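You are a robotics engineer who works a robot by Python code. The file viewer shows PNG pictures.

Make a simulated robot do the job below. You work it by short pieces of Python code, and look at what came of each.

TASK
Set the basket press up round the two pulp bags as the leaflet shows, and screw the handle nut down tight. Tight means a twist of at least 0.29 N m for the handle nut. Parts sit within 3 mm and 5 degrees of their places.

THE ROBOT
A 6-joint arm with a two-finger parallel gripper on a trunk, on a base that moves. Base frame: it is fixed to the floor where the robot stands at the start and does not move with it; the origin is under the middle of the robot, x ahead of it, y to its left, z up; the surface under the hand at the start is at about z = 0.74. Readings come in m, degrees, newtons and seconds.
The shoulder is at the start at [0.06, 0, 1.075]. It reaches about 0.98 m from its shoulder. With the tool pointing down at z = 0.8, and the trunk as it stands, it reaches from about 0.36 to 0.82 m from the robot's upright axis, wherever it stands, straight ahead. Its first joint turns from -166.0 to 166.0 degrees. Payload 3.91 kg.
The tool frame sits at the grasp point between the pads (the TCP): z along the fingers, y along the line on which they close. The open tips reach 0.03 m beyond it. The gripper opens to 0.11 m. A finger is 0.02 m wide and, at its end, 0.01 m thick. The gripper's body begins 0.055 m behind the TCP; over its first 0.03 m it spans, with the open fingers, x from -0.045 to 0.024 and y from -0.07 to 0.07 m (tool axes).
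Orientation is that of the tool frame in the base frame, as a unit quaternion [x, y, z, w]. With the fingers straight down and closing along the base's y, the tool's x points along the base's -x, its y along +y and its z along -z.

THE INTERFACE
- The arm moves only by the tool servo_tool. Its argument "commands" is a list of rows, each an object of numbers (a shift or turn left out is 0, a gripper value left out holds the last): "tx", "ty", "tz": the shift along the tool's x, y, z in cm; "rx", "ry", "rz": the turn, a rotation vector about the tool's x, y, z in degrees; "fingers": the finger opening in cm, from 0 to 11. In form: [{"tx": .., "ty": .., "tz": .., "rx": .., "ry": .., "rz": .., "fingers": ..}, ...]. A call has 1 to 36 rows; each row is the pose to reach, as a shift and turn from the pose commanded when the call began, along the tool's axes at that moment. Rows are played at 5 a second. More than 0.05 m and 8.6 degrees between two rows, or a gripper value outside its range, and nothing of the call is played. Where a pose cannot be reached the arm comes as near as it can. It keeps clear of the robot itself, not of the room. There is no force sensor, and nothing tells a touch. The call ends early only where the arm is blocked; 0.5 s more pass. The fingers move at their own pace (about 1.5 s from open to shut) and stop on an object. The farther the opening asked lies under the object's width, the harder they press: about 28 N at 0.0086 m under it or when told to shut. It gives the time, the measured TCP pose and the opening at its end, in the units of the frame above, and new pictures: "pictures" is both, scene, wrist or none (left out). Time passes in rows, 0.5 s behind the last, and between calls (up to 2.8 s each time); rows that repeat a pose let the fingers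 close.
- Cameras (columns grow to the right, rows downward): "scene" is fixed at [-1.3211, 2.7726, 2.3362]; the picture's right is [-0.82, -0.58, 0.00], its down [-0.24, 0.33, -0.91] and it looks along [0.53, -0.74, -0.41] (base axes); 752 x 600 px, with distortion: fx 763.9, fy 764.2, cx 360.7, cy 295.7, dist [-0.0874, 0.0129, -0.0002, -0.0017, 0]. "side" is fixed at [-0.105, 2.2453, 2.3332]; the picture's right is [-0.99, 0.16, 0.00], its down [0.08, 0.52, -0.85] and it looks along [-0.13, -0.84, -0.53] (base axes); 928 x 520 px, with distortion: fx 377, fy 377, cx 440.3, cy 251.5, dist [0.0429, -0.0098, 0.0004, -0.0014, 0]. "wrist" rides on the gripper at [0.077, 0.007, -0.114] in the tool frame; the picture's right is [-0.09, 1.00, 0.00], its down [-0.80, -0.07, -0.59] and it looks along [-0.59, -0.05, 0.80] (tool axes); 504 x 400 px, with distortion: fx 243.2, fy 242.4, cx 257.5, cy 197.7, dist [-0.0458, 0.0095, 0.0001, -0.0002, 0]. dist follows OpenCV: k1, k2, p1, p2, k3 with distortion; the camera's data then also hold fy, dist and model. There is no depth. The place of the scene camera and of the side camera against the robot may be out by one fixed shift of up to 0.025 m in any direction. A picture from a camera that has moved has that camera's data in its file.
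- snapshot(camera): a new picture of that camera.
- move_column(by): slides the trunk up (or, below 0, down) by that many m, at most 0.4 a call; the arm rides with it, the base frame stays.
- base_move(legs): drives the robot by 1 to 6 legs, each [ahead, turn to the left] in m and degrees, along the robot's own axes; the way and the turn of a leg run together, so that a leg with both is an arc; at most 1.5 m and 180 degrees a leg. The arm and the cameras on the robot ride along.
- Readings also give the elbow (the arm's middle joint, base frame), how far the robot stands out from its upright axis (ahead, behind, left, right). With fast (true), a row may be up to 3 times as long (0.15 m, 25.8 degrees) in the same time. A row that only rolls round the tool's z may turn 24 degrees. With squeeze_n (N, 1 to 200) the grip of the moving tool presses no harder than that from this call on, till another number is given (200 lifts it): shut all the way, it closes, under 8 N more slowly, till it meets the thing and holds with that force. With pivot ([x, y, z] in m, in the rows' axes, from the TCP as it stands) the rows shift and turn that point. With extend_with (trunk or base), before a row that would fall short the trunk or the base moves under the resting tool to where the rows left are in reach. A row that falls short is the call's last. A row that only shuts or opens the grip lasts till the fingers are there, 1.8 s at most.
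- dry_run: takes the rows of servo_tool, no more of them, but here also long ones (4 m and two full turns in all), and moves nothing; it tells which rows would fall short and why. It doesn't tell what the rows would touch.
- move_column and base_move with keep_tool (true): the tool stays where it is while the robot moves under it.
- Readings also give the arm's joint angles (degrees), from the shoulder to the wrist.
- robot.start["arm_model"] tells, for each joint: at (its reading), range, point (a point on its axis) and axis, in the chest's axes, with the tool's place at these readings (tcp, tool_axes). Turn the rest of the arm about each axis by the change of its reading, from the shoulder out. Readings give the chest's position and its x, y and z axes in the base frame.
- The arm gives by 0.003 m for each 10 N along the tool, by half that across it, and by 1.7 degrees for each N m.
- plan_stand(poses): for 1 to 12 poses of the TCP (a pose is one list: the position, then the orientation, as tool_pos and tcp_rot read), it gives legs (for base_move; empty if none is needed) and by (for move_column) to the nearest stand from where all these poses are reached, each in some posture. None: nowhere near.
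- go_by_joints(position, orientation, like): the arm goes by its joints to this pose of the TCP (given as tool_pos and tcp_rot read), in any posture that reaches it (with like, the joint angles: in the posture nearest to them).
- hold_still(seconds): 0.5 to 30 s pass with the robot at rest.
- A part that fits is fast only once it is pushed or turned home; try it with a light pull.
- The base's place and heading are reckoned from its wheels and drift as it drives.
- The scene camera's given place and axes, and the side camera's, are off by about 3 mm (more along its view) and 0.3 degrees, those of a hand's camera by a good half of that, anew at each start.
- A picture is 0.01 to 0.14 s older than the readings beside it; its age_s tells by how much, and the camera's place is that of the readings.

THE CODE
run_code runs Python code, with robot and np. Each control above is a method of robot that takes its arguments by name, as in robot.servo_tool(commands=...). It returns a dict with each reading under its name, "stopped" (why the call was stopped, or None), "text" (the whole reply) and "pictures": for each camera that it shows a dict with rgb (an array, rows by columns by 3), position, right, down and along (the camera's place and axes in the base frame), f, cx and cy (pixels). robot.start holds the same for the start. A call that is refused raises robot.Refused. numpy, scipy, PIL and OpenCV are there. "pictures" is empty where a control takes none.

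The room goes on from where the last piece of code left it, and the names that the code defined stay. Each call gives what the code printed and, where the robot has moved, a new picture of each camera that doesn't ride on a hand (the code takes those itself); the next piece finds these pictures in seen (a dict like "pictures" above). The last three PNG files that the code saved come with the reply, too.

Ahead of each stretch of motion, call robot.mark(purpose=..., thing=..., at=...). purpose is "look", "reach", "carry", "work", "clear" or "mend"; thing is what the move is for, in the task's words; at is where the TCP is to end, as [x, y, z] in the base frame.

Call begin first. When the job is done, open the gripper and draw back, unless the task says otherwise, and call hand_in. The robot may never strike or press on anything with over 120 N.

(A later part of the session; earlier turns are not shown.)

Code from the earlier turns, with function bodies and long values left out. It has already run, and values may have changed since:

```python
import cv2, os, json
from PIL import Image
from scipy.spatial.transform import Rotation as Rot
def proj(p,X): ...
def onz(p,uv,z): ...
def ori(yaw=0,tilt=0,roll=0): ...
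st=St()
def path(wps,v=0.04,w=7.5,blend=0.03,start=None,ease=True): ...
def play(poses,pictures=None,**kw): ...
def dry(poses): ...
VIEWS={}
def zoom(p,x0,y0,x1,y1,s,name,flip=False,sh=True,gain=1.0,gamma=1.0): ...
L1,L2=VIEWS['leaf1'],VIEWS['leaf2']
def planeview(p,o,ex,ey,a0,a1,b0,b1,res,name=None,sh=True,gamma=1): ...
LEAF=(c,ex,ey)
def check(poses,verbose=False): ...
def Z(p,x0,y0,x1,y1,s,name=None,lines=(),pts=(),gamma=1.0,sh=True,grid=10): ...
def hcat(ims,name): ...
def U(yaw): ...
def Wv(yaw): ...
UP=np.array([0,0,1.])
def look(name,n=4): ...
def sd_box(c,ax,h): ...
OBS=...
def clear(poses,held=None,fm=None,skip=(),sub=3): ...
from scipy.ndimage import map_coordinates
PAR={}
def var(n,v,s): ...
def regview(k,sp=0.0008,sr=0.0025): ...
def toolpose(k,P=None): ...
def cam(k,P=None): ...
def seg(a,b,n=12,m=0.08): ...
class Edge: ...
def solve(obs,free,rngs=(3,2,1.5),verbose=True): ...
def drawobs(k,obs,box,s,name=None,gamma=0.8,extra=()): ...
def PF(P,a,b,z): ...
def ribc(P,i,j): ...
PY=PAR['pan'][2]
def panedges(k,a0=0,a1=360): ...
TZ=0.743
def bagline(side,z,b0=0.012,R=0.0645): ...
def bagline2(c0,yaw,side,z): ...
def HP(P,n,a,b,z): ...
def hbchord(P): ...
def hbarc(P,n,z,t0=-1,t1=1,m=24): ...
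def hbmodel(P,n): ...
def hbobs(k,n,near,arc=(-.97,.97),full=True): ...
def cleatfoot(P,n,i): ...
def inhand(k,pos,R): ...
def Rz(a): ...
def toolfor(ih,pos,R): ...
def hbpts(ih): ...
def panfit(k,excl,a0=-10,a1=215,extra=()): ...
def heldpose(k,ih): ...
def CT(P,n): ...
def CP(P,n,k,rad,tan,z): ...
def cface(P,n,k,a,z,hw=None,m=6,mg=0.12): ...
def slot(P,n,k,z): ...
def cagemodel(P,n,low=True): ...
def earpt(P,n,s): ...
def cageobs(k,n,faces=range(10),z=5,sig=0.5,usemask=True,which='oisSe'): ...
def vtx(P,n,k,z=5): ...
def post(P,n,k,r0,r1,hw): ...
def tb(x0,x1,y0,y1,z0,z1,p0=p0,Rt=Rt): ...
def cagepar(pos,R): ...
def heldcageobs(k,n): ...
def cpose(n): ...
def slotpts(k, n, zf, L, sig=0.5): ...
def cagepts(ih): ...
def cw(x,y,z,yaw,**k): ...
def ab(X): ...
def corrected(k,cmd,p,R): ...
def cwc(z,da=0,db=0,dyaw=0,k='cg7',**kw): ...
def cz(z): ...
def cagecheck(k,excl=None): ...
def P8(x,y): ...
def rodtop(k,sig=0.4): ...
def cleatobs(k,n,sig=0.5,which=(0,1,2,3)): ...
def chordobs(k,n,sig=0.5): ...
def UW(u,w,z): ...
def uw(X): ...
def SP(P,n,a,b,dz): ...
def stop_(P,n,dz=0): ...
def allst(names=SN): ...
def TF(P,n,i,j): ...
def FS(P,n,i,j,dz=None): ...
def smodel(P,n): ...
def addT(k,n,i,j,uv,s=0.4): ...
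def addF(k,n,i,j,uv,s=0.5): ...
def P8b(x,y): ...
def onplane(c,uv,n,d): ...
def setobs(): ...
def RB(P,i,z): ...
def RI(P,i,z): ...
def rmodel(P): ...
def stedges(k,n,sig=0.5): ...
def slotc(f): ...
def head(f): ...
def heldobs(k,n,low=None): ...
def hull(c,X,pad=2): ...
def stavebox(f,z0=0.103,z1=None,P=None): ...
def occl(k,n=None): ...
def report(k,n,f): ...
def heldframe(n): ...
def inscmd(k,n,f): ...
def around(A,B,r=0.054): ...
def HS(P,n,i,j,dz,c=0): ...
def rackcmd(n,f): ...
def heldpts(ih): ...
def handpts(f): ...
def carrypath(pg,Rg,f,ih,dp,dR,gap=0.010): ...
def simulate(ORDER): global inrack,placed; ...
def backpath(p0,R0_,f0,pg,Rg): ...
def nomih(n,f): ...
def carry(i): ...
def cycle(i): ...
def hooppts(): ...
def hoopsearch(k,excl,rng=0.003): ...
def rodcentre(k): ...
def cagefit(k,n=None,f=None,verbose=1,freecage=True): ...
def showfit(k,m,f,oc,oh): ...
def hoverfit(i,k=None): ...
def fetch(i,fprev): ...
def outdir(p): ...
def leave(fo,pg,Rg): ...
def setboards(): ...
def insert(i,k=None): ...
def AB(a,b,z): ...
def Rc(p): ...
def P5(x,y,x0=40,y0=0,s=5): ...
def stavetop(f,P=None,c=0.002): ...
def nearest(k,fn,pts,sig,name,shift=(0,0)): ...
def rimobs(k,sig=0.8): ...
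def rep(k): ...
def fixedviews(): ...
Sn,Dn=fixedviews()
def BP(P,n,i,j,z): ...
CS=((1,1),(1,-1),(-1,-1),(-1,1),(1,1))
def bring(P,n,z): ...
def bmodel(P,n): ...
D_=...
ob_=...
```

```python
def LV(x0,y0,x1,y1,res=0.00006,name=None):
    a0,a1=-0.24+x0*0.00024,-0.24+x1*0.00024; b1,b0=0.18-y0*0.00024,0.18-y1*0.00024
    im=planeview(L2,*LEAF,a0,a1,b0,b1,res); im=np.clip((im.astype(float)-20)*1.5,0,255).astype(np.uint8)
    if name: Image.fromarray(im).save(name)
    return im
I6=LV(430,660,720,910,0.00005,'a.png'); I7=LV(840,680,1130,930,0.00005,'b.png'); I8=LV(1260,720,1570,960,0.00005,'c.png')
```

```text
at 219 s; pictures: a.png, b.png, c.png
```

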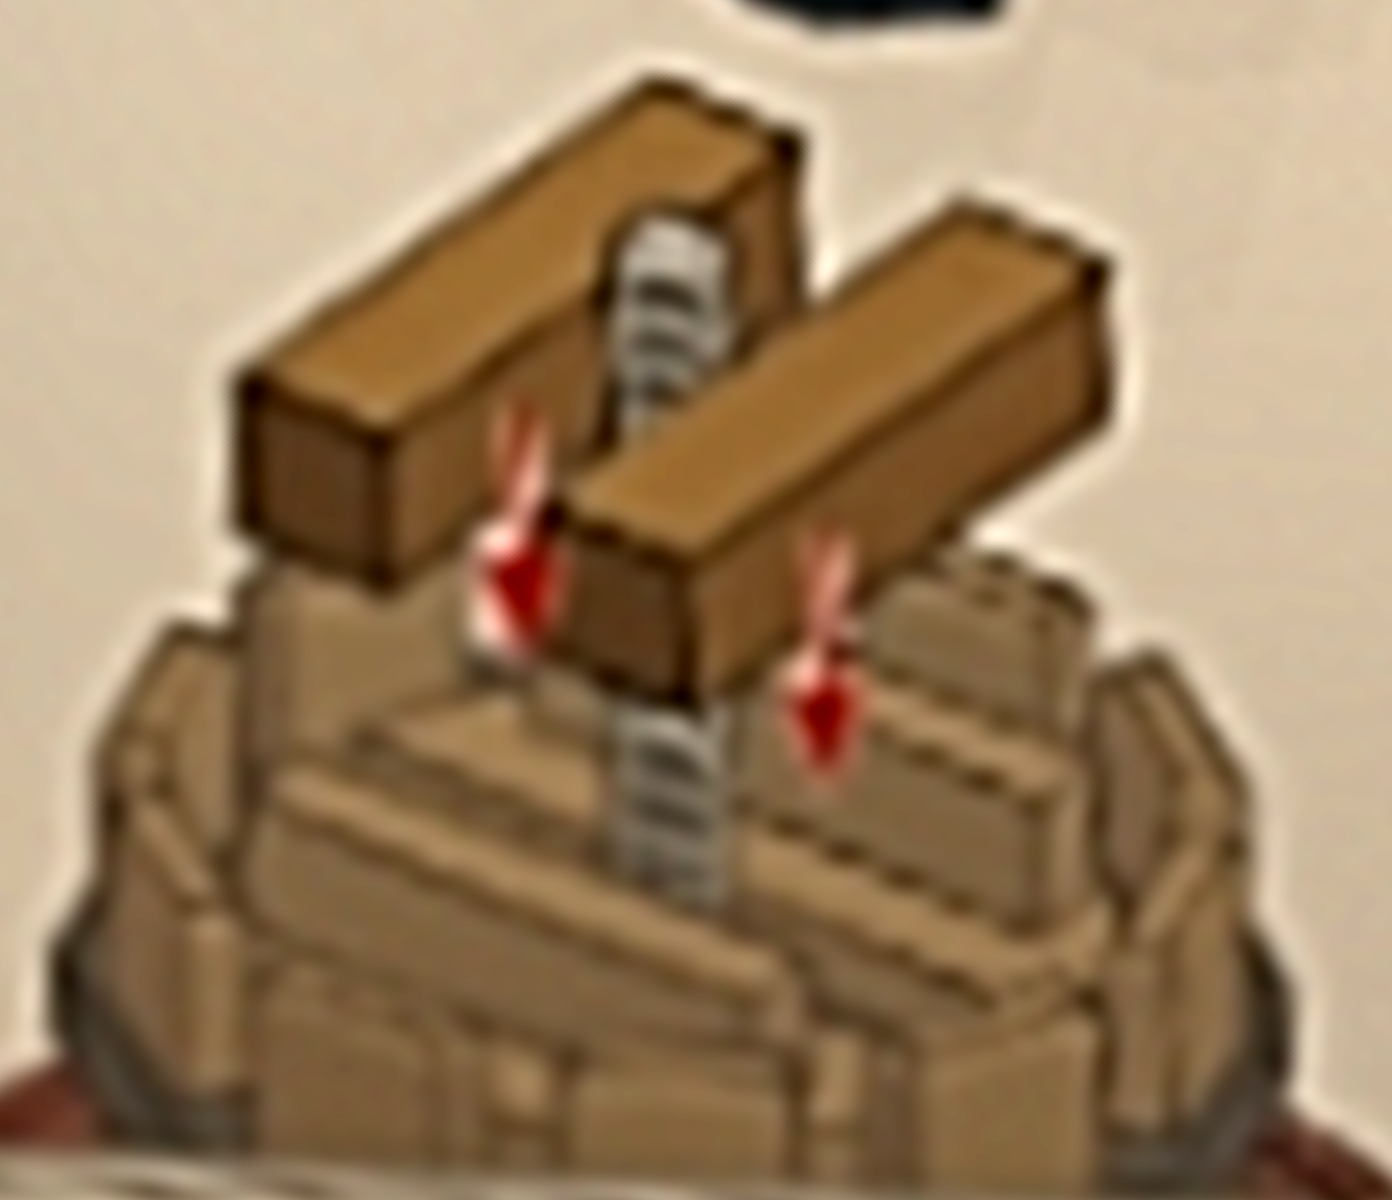

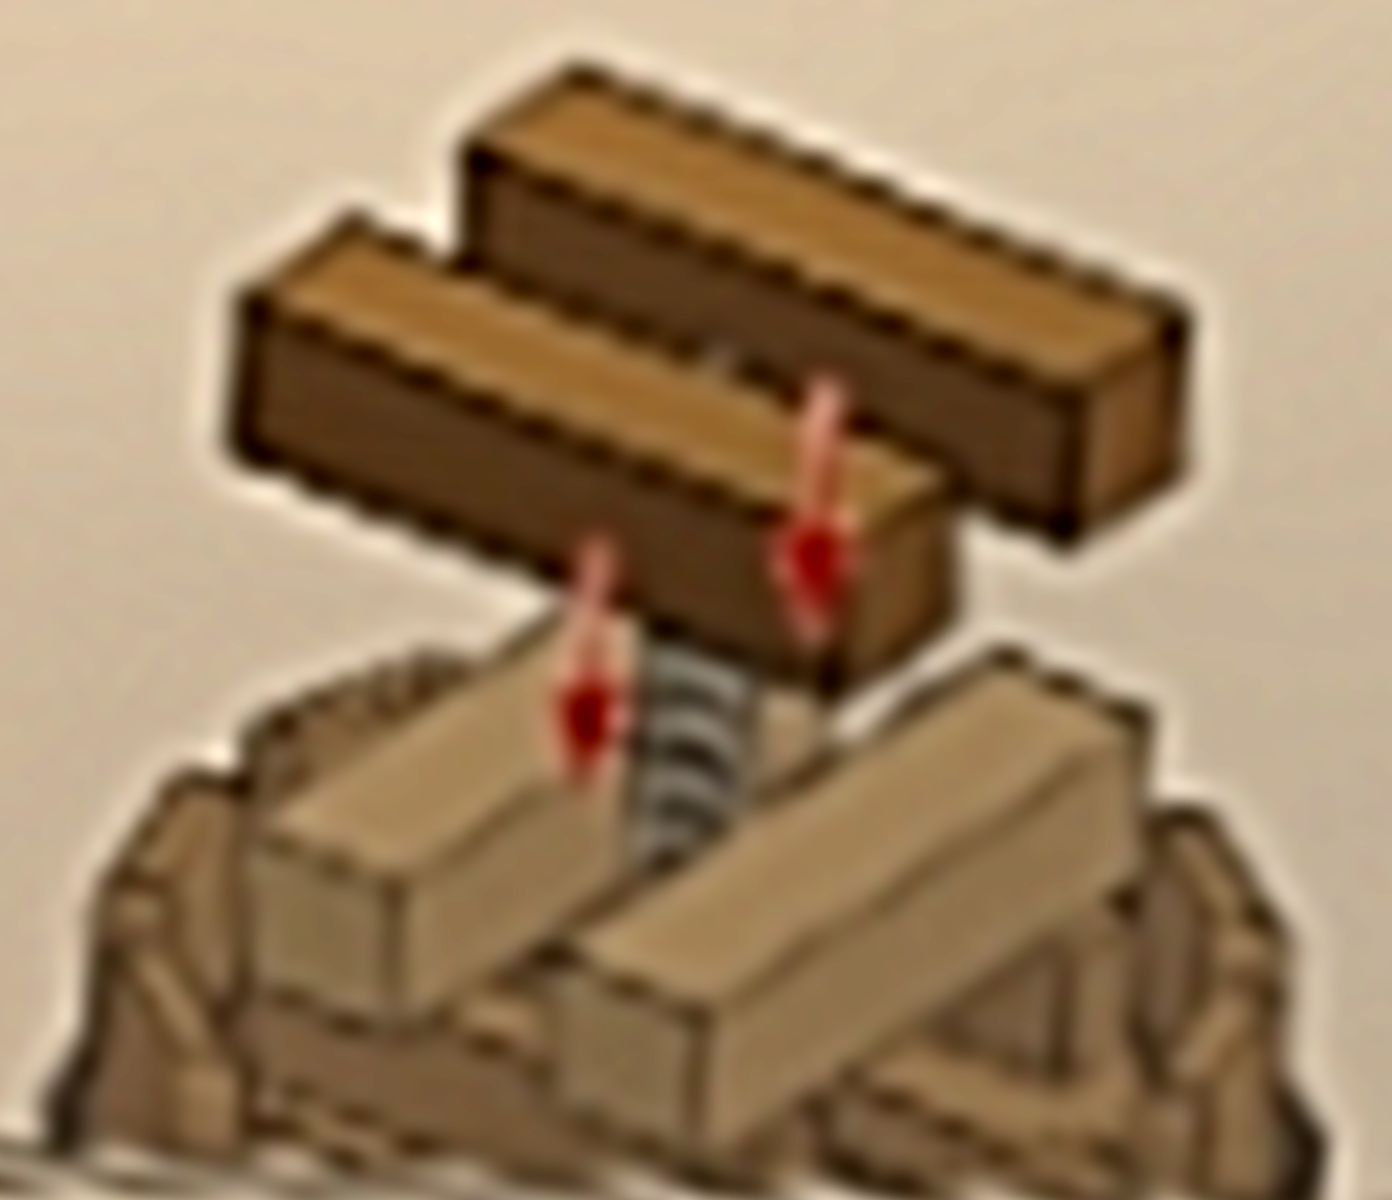

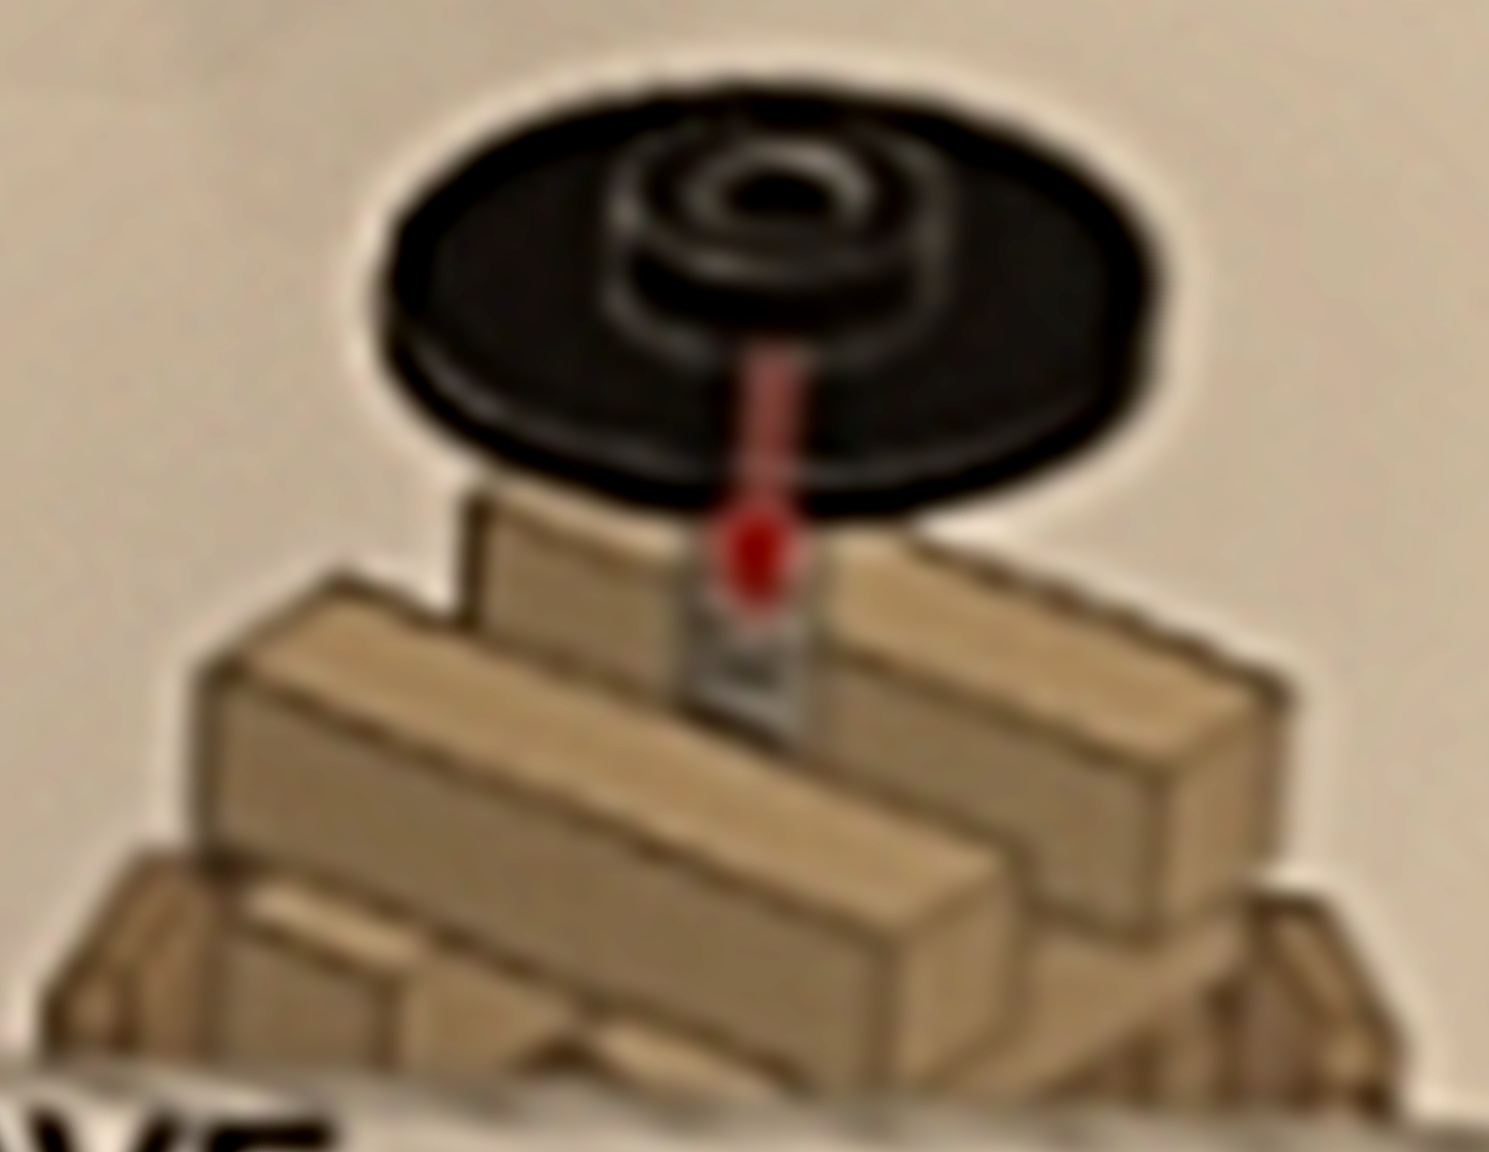

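```python
from scipy.optimize import least_squares
def plane_pt(px,py): return LEAF[0]+LEAF[1]*(-0.24+px*0.00024)+LEAF[2]*(0.18-py*0.00024)
Lg=cv2.GaussianBlur(np.sqrt(L2['rgb'].astype(np.float32)/255).mean(2),(0,0),0.4)
def src(P): P=np.atleast_2d(P); return proj(L2,np.array([plane_pt(*q) for q in P]))
def ridge(A,B,n=20,rng=7,m=0.1):
    """dark line between two points of the overview picture; gives points on it"""
    A=np.array(A,float);B=np.array(B,float); t=(B-A)/np.linalg.norm(B-A); nn=np.array([-t[1],t[0]]); ds=np.linspace(-rng,rng,57); out=[]
    for s in np.linspace(m,1-m,n):
        pr=0
        for o in(-2,0,2):
            uv=src(A+(B-A)*s+o*t+ds[:,None]*nn); pr=pr+map_coordinates(Lg,[uv[:,1],uv[:,0]],order=3)
        d2=np.convolve(pr,np.r_[1,np.zeros(11),-2,np.zeros(11),1],'same') if rng<8 else -pr
        j=12+int(np.argmax(d2[12:-12])); out.append(A+(B-A)*s+ds[j]*nn)
    return np.array(out)
def fitl(P):
    c=P.mean(0); v=np.linalg.svd(P-c)[2][0]; l=np.r_[-v[1],v[0],0]; l[2]=-l[:2]@c; return l
Hs=[fitl(ridge(*q,30,10)) for q in(((100,541),(470,552)),((680,562),(1290,581)),((60,887),(1620,962)),((700,1250),(1590,1306)))]
Hs=[fitl(np.vstack([ridge((100,541),(470,552),15,10),ridge((680,562),(1290,581),20,10),ridge((1520,588),(1650,592),6,10)])),Hs[2],Hs[3]]
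Vs=[fitl(ridge(*q,30,10)) for q in(((366,400),(376,1180)),((784,380),(776,900)),((1222,380),(1197,930)),((1660,560),(1598,1300)))]
vh=np.linalg.svd(np.array(Hs)*[1,1,1e-3])[2][-1]*[1,1,1e-3]; vv=np.linalg.svd(np.array(Vs)*[1,1,1e-3])[2][-1]*[1,1,1e-3]
linf=np.cross(vh,vv); linf/=linf[2]; Hh=np.array([[1,0,0],[0,1,0],linf]); print(vh[:2]/vh[2],vv[:2]/vv[2])
def hm(P,H=None): H=Hh if H is None else H; Q=np.c_[P,np.ones(len(P))]@H.T; return Q[:,:2]/Q[:,2:]
Hi=np.linalg.inv(Hh)
def ov(pan,q): x0,y0={6:(430,660),7:(840,680),8:(1260,720)}[pan]; return np.array([x0,y0])+np.array(q,float)/4.8
# edges: panel, layer, side, two corners (along, across, z as signs), picture ends
hl,hw_=0.055,0.013
def C3(layer,side,i,j,z,d1,d2,w): 
    return np.array([side*d1+j*w,i*hl,z*0.026]) if layer==1 else np.array([i*hl,side*d2+j*w,z*0.026])
pts={(6,1):{-1:{(-1,-1,1):(246,380),(-1,1,1):(383,436),(1,-1,1):(660,85),(1,1,1):(795,148),(-1,-1,0):(246,532),(-1,1,0):(383,588)},1:{(-1,-1,1):(553,508),(-1,1,1):(690,562),(1,-1,1):(960,205),(1,1,1):(1102,268),(-1,1,0):(688,705),(1,1,0):(1106,418)}},
     (7,1):{-1:{(-1,-1,1):(253,830),(-1,1,1):(398,884),(-1,1,0):(392,1030)},1:{(-1,-1,1):(557,958),(-1,1,1):(703,1012),(1,-1,1):(1003,660),(1,1,1):(1143,716),(-1,1,0):(697,1160)}},
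     (7,2):{1:{(-1,-1,1):(478,153),(1,-1,1):(1078,392),(-1,1,1):(580,75),(1,1,1):(1180,313),(1,-1,0):(1070,540),(1,1,0):(1175,465)},-1:{(-1,-1,1):(250,297),(-1,1,1):(355,222),(1,1,1):(955,462),(1,-1,1):(848,535),(-1,-1,0):(240,447),(1,-1,0):(836,690),(1,1,0):(948,612)}},
     (8,2):{1:{(-1,-1,1):(475,495),(1,-1,1):(1162,775),(1,1,1):(1285,690),(1,-1,0):(1152,945)},-1:{(-1,-1,1):(212,668),(-1,1,1):(338,580),(1,1,1):(1022,858),(1,-1,1):(895,945),(-1,-1,0):(203,848)}}}
keys=list(pts)
def model(x,key,side,c):
    M=x[:6].reshape(2,3); s=np.r_[1,x[6:8]][key[0]-6]; t=x[8:16].reshape(4,2)[keys.index(key)]
    return s*M@C3(key[1],side,*c,x[16],x[17],x[18])*1000+t
def r1(x): return np.concatenate([model(x,k,s,c)-hm(ov(k[0],q)[None])[0] for k in keys for s in pts[k] for c,q in pts[k][s].items()])
x0=np.r_[1,.8,0,.4,-.5,-1,1,1,np.zeros(8),0.028,0.028,0.013]
s=least_squares(r1,x0,x_scale='jac'); x=s.x; cov=np.linalg.inv(s.jac.T@s.jac)*np.mean(s.fun**2)
print('corners: d1,d2,w',(x[16:]*1000).round(2),(np.sqrt(np.diag(cov))[16:]*1000).round(2),'rms',np.sqrt(np.mean(s.fun**2)))
# lines
LN=[]
for k in keys:
    for sd_ in pts[k]:
        cs=list(pts[k][sd_])
        for a in range(len(cs)):
            for b in range(a):
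                if sum(u!=v for u,v in zip(cs[a],cs[b]))==1:
                    A,B=[hm(model(x,k,sd_,c)[None],Hi)[0] for c in(cs[a],cs[b])]; n=int(np.linalg.norm(A-B)/5)
                    LN.append((k,sd_,cs[a],cs[b],hm(ridge(A,B,n,6,0.25 if n<10 else 0.08))))
def r2(x):
    out=[]
    for k,sd_,ca,cb,P in LN:
        A,B=model(x,k,sd_,ca),model(x,k,sd_,cb); t=(B-A)/np.linalg.norm(B-A); out.append((P-A)@[-t[1],t[0]])
    return np.concatenate(out)
s=least_squares(r2,x,x_scale='jac',loss='soft_l1',f_scale=0.7); x2=s.x; cov=np.linalg.inv(s.jac.T@s.jac)*np.mean(s.fun**2)
print('lines: d1,d2,w',(x2[16:]*1000).round(2),(np.sqrt(np.diag(cov))[16:]*1000).round(2),'rms',np.sqrt(np.mean(s.fun**2)))
ims=[]
for pan,I in((6,I6),(7,I7)):
    I=I.copy(); o0=ov(pan,(0,0))
    for k,sd_,ca,cb,P in LN:
        if k[0]!=pan: continue
        A,B=[((hm(model(x2,k,sd_,c)[None],Hi)[0]-o0)*4.8).astype(int) for c in(ca,cb)]; cv2.line(I,tuple(A.tolist()),tuple(B.tolist()),(0,255,0),2)
        for q in((hm(P,Hi)-o0)*4.8).astype(int): cv2.circle(I,tuple(q.tolist()),4,(255,0,255),-1)
    ims.append(cv2.resize(I,None,fx=0.7,fy=0.7))
hcat(ims,'a.png')
```

```text
[-21579.0076   -173.7855] [  523.1919 14145.6241]
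corners: d1,d2,w [28.84 27.86 13.33] [0.17 0.18 0.1 ] rms 0.6719396813743289
lines: d1,d2,w [28.69 27.2  14.33] [0.22 0.18 0.1 ] rms 1.1575424437995565
at 219 s; pictures: a.png
```

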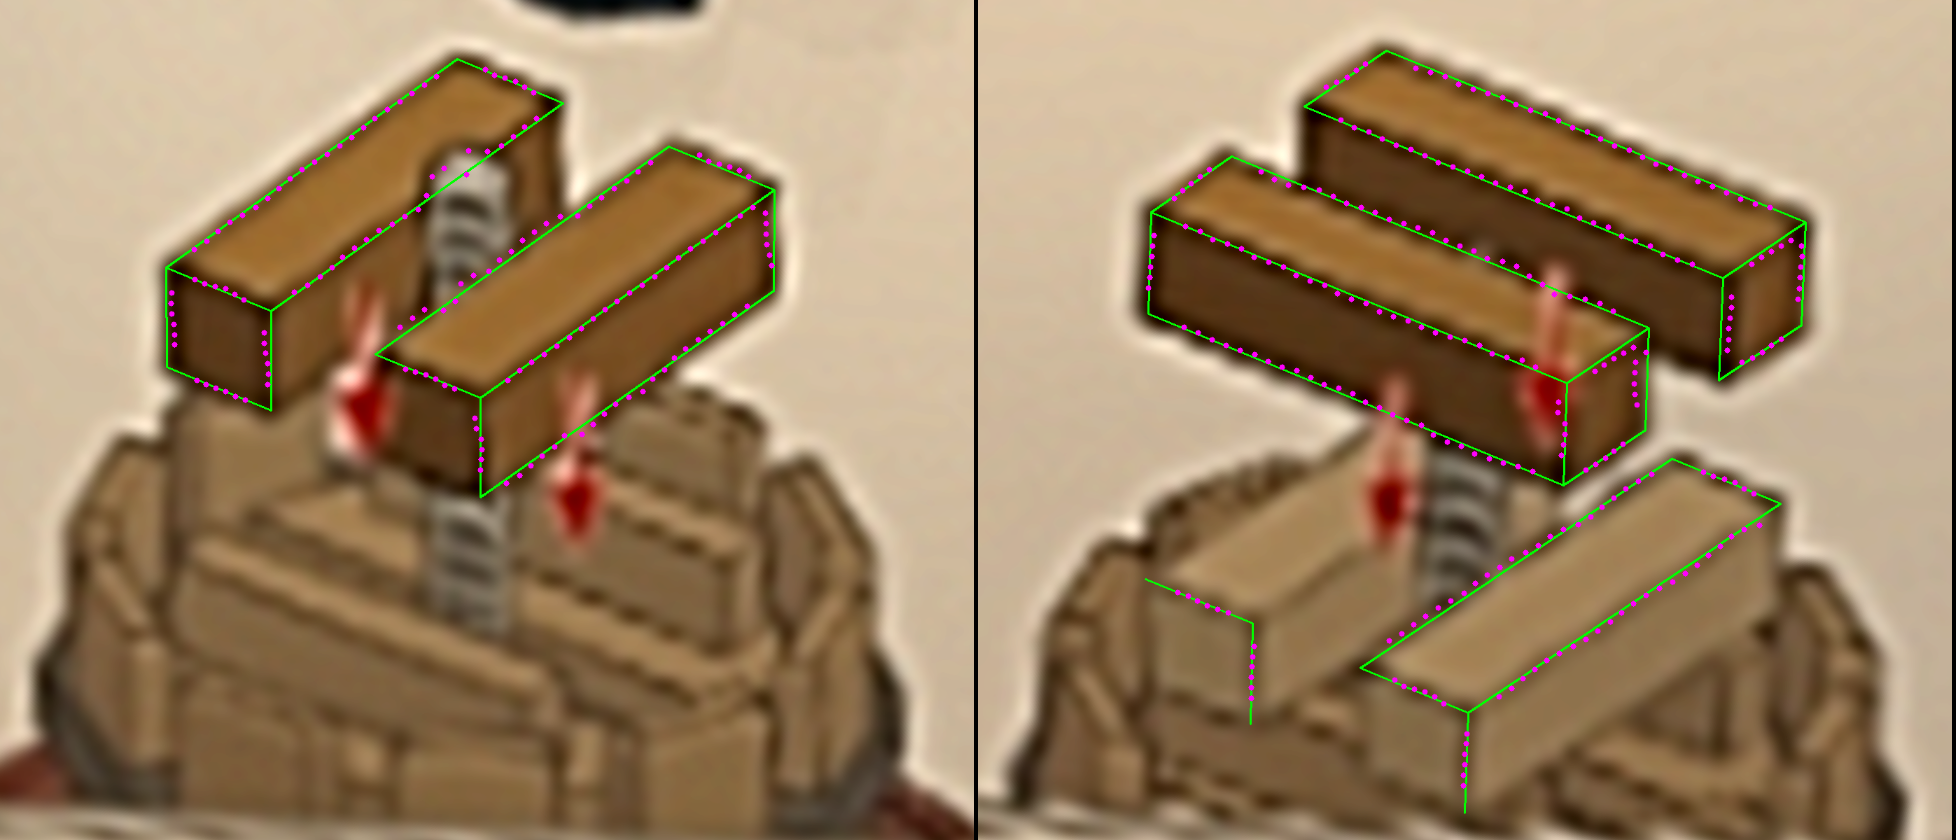

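```python
var('bd',[0.055,0.0131,0.026],[0.0003,0.0002,0.0002])
setboards(); BD=0.0281; GS=0.042
ontable=['B0','B1','B2','B3']; onpress=[]
def setblocks():
    for n in('B0','B1','B2','B3'):
        OBS.pop(n,None)
        if n in ontable or n in onpress:
            t=PAR[n][2]; OBS[n]=sd_box(BP(PAR,n,0,0,0.5),[U(t),Wv(t),UP],[0.055,0.013,0.013])
setblocks(); OBS.pop('rack',None)
OBS['nut']=sd_box([0.45,-0.04,0.77],np.eye(3),[0.025,0.08,0.03])
def bhead(n,near): t=PAR[n][2]; return t+180*np.round((near-t)/180)
def bgrasp(n,near,s=GS,dz=0): h=bhead(n,near); return BP(PAR,n,0,0,0)*[1,1,0]+s*U(h)+UP*(TZ+0.026+0.006+dz),ori(h)
pv,Rv=bgrasp('B3',0,0.025,0.10)
p0=st.p.copy(); zt=st.R.apply([0,0,1])
pl=path([dict(p=p0+0.016*UP-0.004*U(PY),v=0.016),dict(p=p0+0.045*UP-0.018*U(PY),v=0.028),dict(p=AB(-0.10,0.025,1.0),R=ori(96,18)),dict(p=AB(-0.25,-0.01,1.0),R=ori(70,8)),dict(p=(AB(-0.25,-0.01,1.0)+pv)/2+0.025*UP,R=ori(35,0)),dict(p=pv,R=Rv)],start=(p0,st.R,2.7),v=0.044,w=8)
pl=[(p,R,2.7 if j<4 else 4.2) for j,(p,R,f) in enumerate(pl)]
check(pl); st.f=2.7; clear(pl); st.f=0; dry(pl)
robot.mark(purpose='clear',thing='half board',at=[float(x) for x in pl[2][0]])
play([(p0,st.R,2.7)]+pl[:3])
robot.mark(purpose='reach',thing='block',at=[float(x) for x in bgrasp('B3',0)[0]])
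play(pl[3:])
k='b3a'; p=look(k); p['open']=st.last['opening']; regview(k)
Z(cam(k),100,0,420,240,5,'a.png',gamma=0.9,lines=[bring(PAR,n,1) for n in ontable])
```

```text
rows 21 margin 13.0 max joint step 9.2 end [ 36.  60.   0.  62.   0.  58. -35.]
clear: fing/cleatN 5.2@0, fing/rod 7.6@0, body/rod 7.8@0, fing/stv3 8.0@0, fing/boards 8.4@0, fing/stv2 11.1@0, fing/cage 19.0@0, fing/bagB 24.0@0, fing/stv1 29.3@0, fing/stv4 34.2@3, fing/bagA 37.9@0
every row is in reach
t 220.5 pos [0.5112, 0.2484, 0.9771] err mm [-0.6 -0.8 -0.8] deg [-0.19 -0.01  0.1 ] open 0.0271 j [-27.9, 13.3, 0.0, 133.6, 41.7, 34.5, -110.7] stopped None
t 224.6 pos [0.777, -0.414, 0.8746] err mm [ 0.9 -2.7 -0.4] deg [ 0.11 -0.12  0.25] open 0.0424 j [36.3, 60.3, 0.0, 61.1, 0.3, 58.5, -35.6] stopped None
b3a cam-cmd mm [-0.6 -1.9 -0.1] deg [ 0.2  -0.09  0.18]
at 225 s; pictures: scene, side, a.png
```

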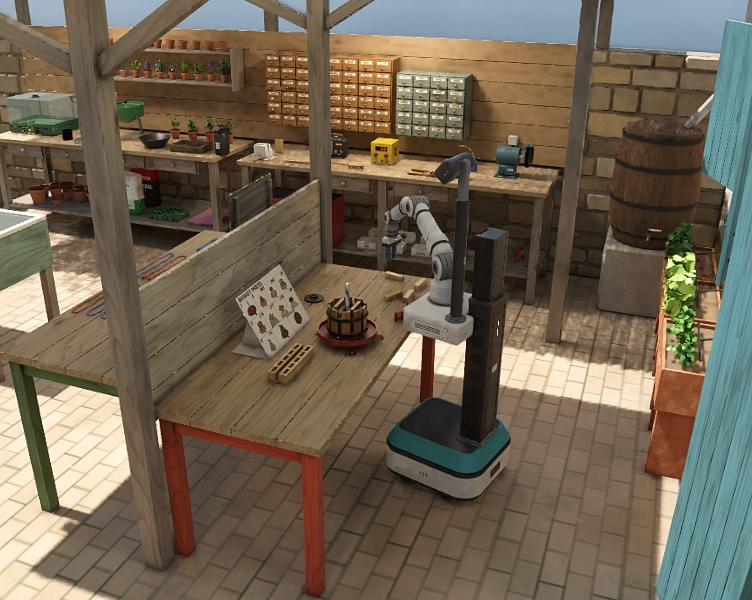

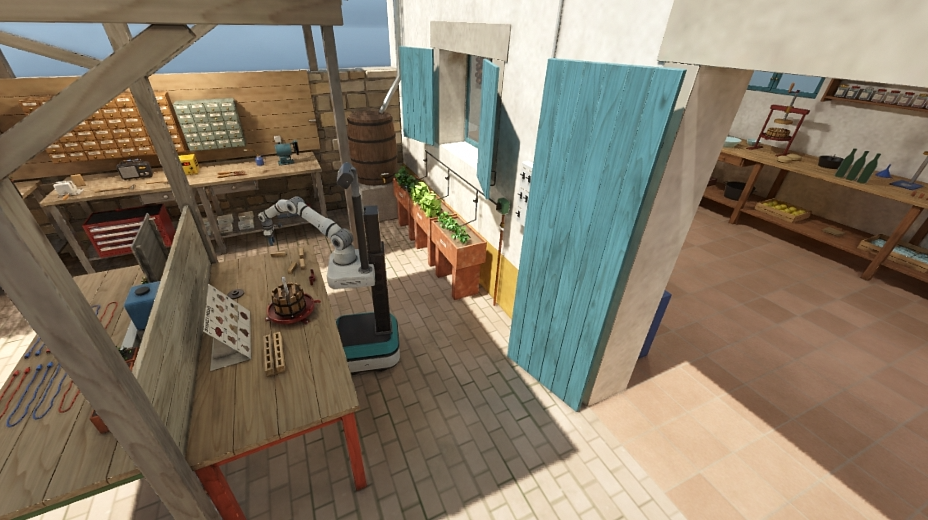

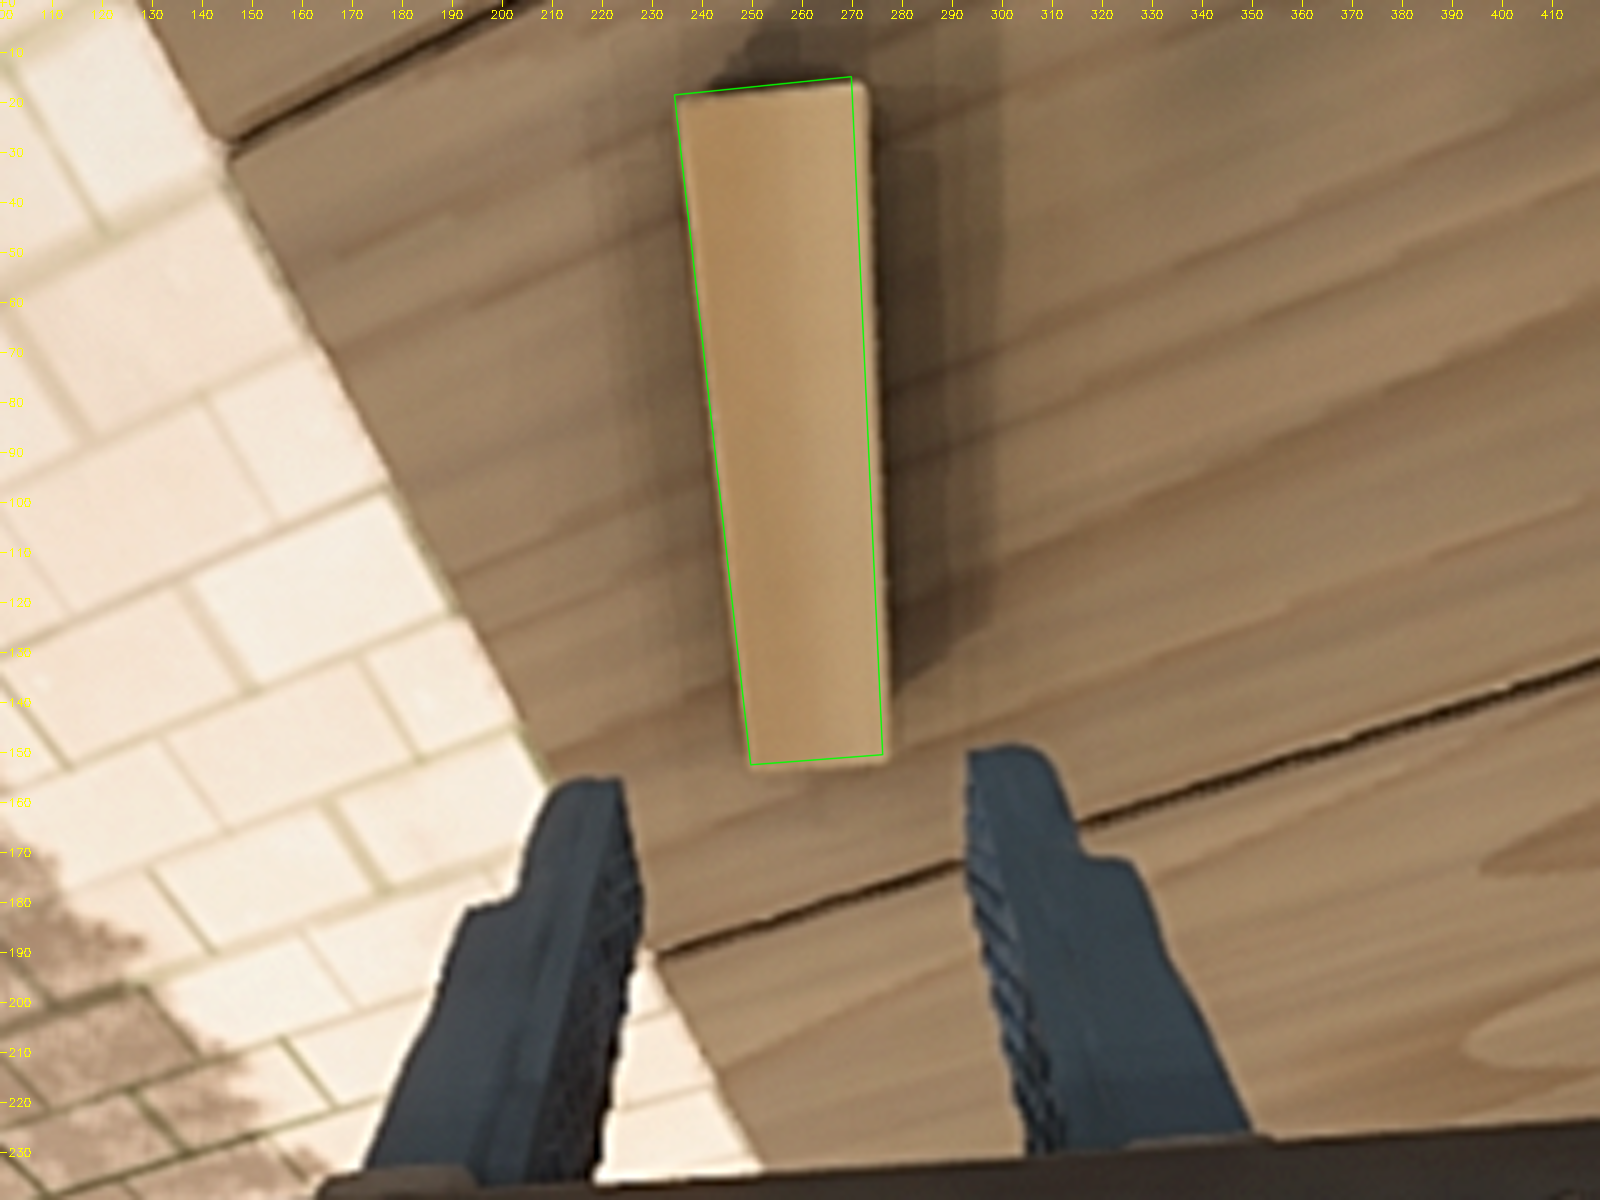

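```python
def bedges(k,n,sig=0.5,which=(0,1,2,3),usemask=True,excl=(),thr=4):
    return [Edge(k,lambda P,c,i=i:seg(bring(P,n,1)[i],bring(P,n,1)[i+1],6 if i%2==0 else 16,0.15 if i%2==0 else 0.04),name=n+'e%d'%i,sig=sig,thr=thr,usemask=usemask,excl=excl) for i in which]
var('bd',[0.055,0.0137,0.026],[0.001,0.001,0.0005]); var('B3',PAR['B3'],[0.005,0.005,4,0.0003])
o=bedges('b3a','B3'); solve(o,['B3','bd'],rngs=(5,2,1.5),verbose=2)
# the same edges in the side views of B0 and B1
def sideedges(k,n):
    c=cam(k); o=bedges(k,n,0.6)
    for i in range(4):
        A=bring(PAR,n,0); mid=(A[i]+A[i+1])/2; nrm=(mid-BP(PAR,n,0,0,0)); 
        if nrm@(c['position']-mid)>0: o.append(Edge(k,lambda P,c,i=i:seg(bring(P,n,0)[i],bring(P,n,0)[i+1],6 if i%2==0 else 14,0.12),name=n+'b%d'%i,sig=1.0,thr=3))
    return o
for k in('hb2a','hb2b','w0'): VIEWS[k].pop('mask',None)
o2=sideedges('hb2a','B0')+sideedges('hb2a','B1')+sideedges('hb2b','B0')+bedges('w0','B1')+bedges('w0','B2')+bedges('w0','B0')
var('bd',PAR['bd'],[0.002,0.002,0.003]); bd3=PAR['bd'].copy()
solve(o2,['bd','B0','B1','B2','v_w0','v_hb2a','v_hb2b'],rngs=(2,1.5),verbose=1)
a=drawobs('b3a',o,(215,0,295,170),7); b=drawobs('hb2a',o2,(300,85,480,200),7.5); hcat([a,b],'a.png')
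```

```text
B3 [ 0.7523 -0.4101 -1.421   0.743 ] +- [0.0002 0.0001 0.1395 0.0003]
bd [0.0556 0.0142 0.026 ] +- [0.0002 0.0001 0.0005]
   b3a B3e0 6 mean 0.02 rms 0.09
   b3a B3e1 16 mean 0.00 rms 0.11
   b3a B3e2 6 mean 0.01 rms 0.07
   b3a B3e3 16 mean 0.00 rms 0.14
bd [0.0553 0.0139 0.0271] +- [0.0002 0.0001 0.0002]
B0 [ 0.6161 -0.1958 79.9147  0.7432] +- [0.0008 0.0008 0.3801 0.0002]
B1 [  0.5519  -0.2378 103.4505   0.743 ] +- [0.0008 0.0008 0.2496 0.0002]
B2 [ 0.5826 -0.4027 99.3168  0.743 ] +- [0.001  0.0011 0.3836 0.0003]
v_w0 [-0.002   0.0009  0.0006 -0.0005  0.001   0.0004] +- [0.0012 0.0013 0.0015 0.0018 0.0019 0.0019]
v_hb2a [ 0.0002 -0.0003 -0.0009  0.0003 -0.0015 -0.0003] +- [0.0006 0.0006 0.0006 0.0018 0.0018 0.0018]
v_hb2b [ 0.0001  0.0002 -0.0005 -0.0042 -0.0014 -0.    ] +- [0.0006 0.0006 0.0005 0.0019 0.0019 0.0019]
at 225 s; pictures: a.png
```

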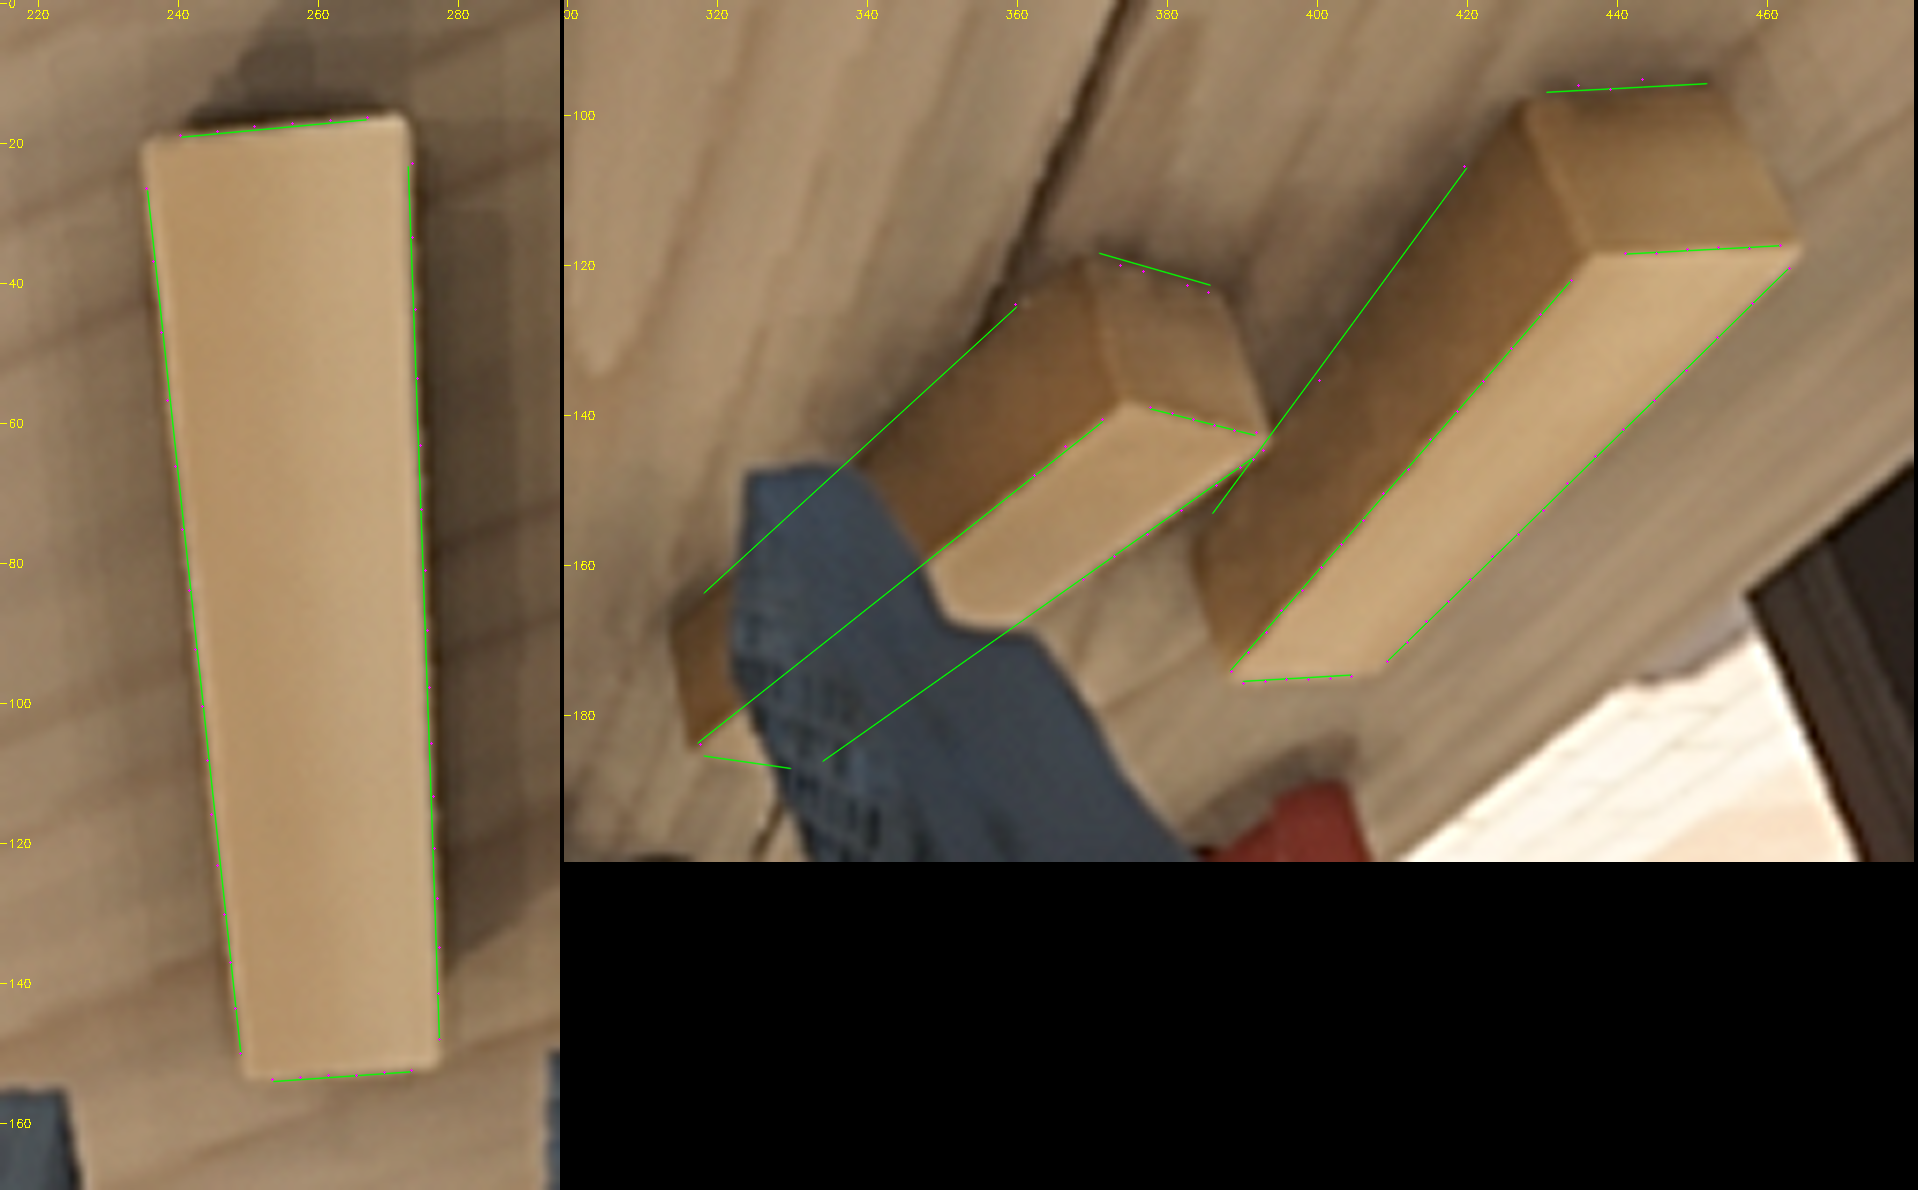

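```python
var('bd',[0.0551,0.01405,0.028],[0.0002,0.0001,0.0002]); BH=0.028
var('B3',PAR['B3'],[0.005,0.005,4,0.0001]); solve(bedges('b3a','B3'),['B3'],rngs=(2,1.5),verbose=1)
def setblocks():
    for n in('B0','B1','B2','B3'):
        OBS.pop(n,None)
        if n in ontable or n in onpress:
            t=PAR[n][2]; OBS[n]=sd_box(BP(PAR,n,0,0,0.5),[U(t),Wv(t),UP],[0.055,0.014,0.014])
def bgrasp(n,near,s=GS,dz=0): h=bhead(n,near); return BP(PAR,n,0,0,0)*[1,1,0]+s*U(h)+UP*(TZ+BH+0.005+dz),ori(h)
def HB(P,m,i,j,z):
    """held block in the tool frame; m=[x,y,z of the top's middle, pitch, roll, yaw]; i along tool x, z=1 top"""
    v=P[m]; return v[:3]+Rot.from_rotvec(np.radians([v[4],v[3],v[5]])).apply([i*P['bd'][0],j*P['bd'][1],(1-z)*P['bd'][2]])
def hbedges(k,m):
    T='T:'+k
    return [Edge(T,lambda P,c,j=j:seg(HB(P,m,0.6,j,1),HB(P,m,-0.35,j,1),18,0.0),name='l%d'%j,sig=0.5,thr=4,usemask=False) for j in(1,-1)]+[Edge(T,lambda P,c:seg(HB(P,m,-1,1,1),HB(P,m,-1,-1,1),8,0.2),name='end',sig=0.5,thr=3,usemask=False)]
def hbframe(m): v=PAR[m]; return v[:3].copy(),Rot.from_rotvec(np.radians([v[4],v[3],v[5]]))
def godown(n,kprev,near):
    setblocks(); pg,Rg=corrected(kprev,VIEWS[kprev]['cmd'],*bgrasp(n,near))
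    pl=path([dict(p=pg+0.04*UP,R=Rg,v=0.035),dict(p=pg,v=0.022)]); check(pl); clear(pl); play(pl)
    k=kprev[:-1]+'b'; p=look(k); p['open']=st.last['opening']; p['cmd']=(st.p+toolpose(kprev)[0]-VIEWS[kprev]['cmd'][0],st.R); regview(k)
    var(n,PAR[n],[0.0004,0.0004,0.3,0.0001]); o=bedges(k,n); solve(o,['v_'+k,n],rngs=(4,2,1.5),verbose=2)
    x,R=inhand(k,BP(PAR,n,0,0,1),ori(bhead(n,near))); print('top middle in hand',(x*1000).round(1),R.as_rotvec(degrees=True).round(2),'true-cmd',((toolpose(k)[0]-st.p)*1000).round(1))
    rv=R.as_rotvec(degrees=True); var('ih'+n,[x[0],0,x[2],rv[1],0,0],[0.0006,0.0005,0.0005,0.3,0.3,0.4])
    drawobs(k,o,(170,0,350,240),5,'a.png'); return x
x=godown('B3','b3a',0)
```

```text
B3 [ 0.7519 -0.4101 -1.4193  0.743 ] +- [0.0001 0.0001 0.1395 0.0001]
rows 5 margin 46.7 max joint step 3.8 end [ 35.  71.   0.  55.  -0.  54. -33.]
clear: fing/B3 5.5@4, fing/table 8.6@4
t 226.1 pos [0.7955, -0.4118, 0.7756] err mm [ 1.8 -2.2 -0.6] deg [ 0.1  -0.3   0.42] open 0.0424 j [35.3, 71.7, 0.0, 53.8, 0.2, 54.4, -34.1] stopped None
b3b cam-cmd mm [ 1.1 -1.   2.1] deg [ 0.15 -0.18  0.28]
v_b3b [-0.0009 -0.0001 -0.0009  0.0002 -0.0001  0.0002] +- [0.0004 0.0004 0.0004 0.0025 0.0024 0.0023]
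B3 [ 0.7521 -0.4101 -1.4542  0.743 ] +- [0.0004 0.0004 0.1573 0.0001]
   b3b B3e0 6 mean 0.11 rms 0.42
   b3b B3e1 13 mean 0.01 rms 0.14
   b3b B3e3 12 mean -0.02 rms 0.34
top middle in hand [41.8  0.2  4.6] [-0.01  0.1   0.13] true-cmd [ 0.1 -1.7 -0.4]
at 226 s; pictures: scene, side, a.png
```

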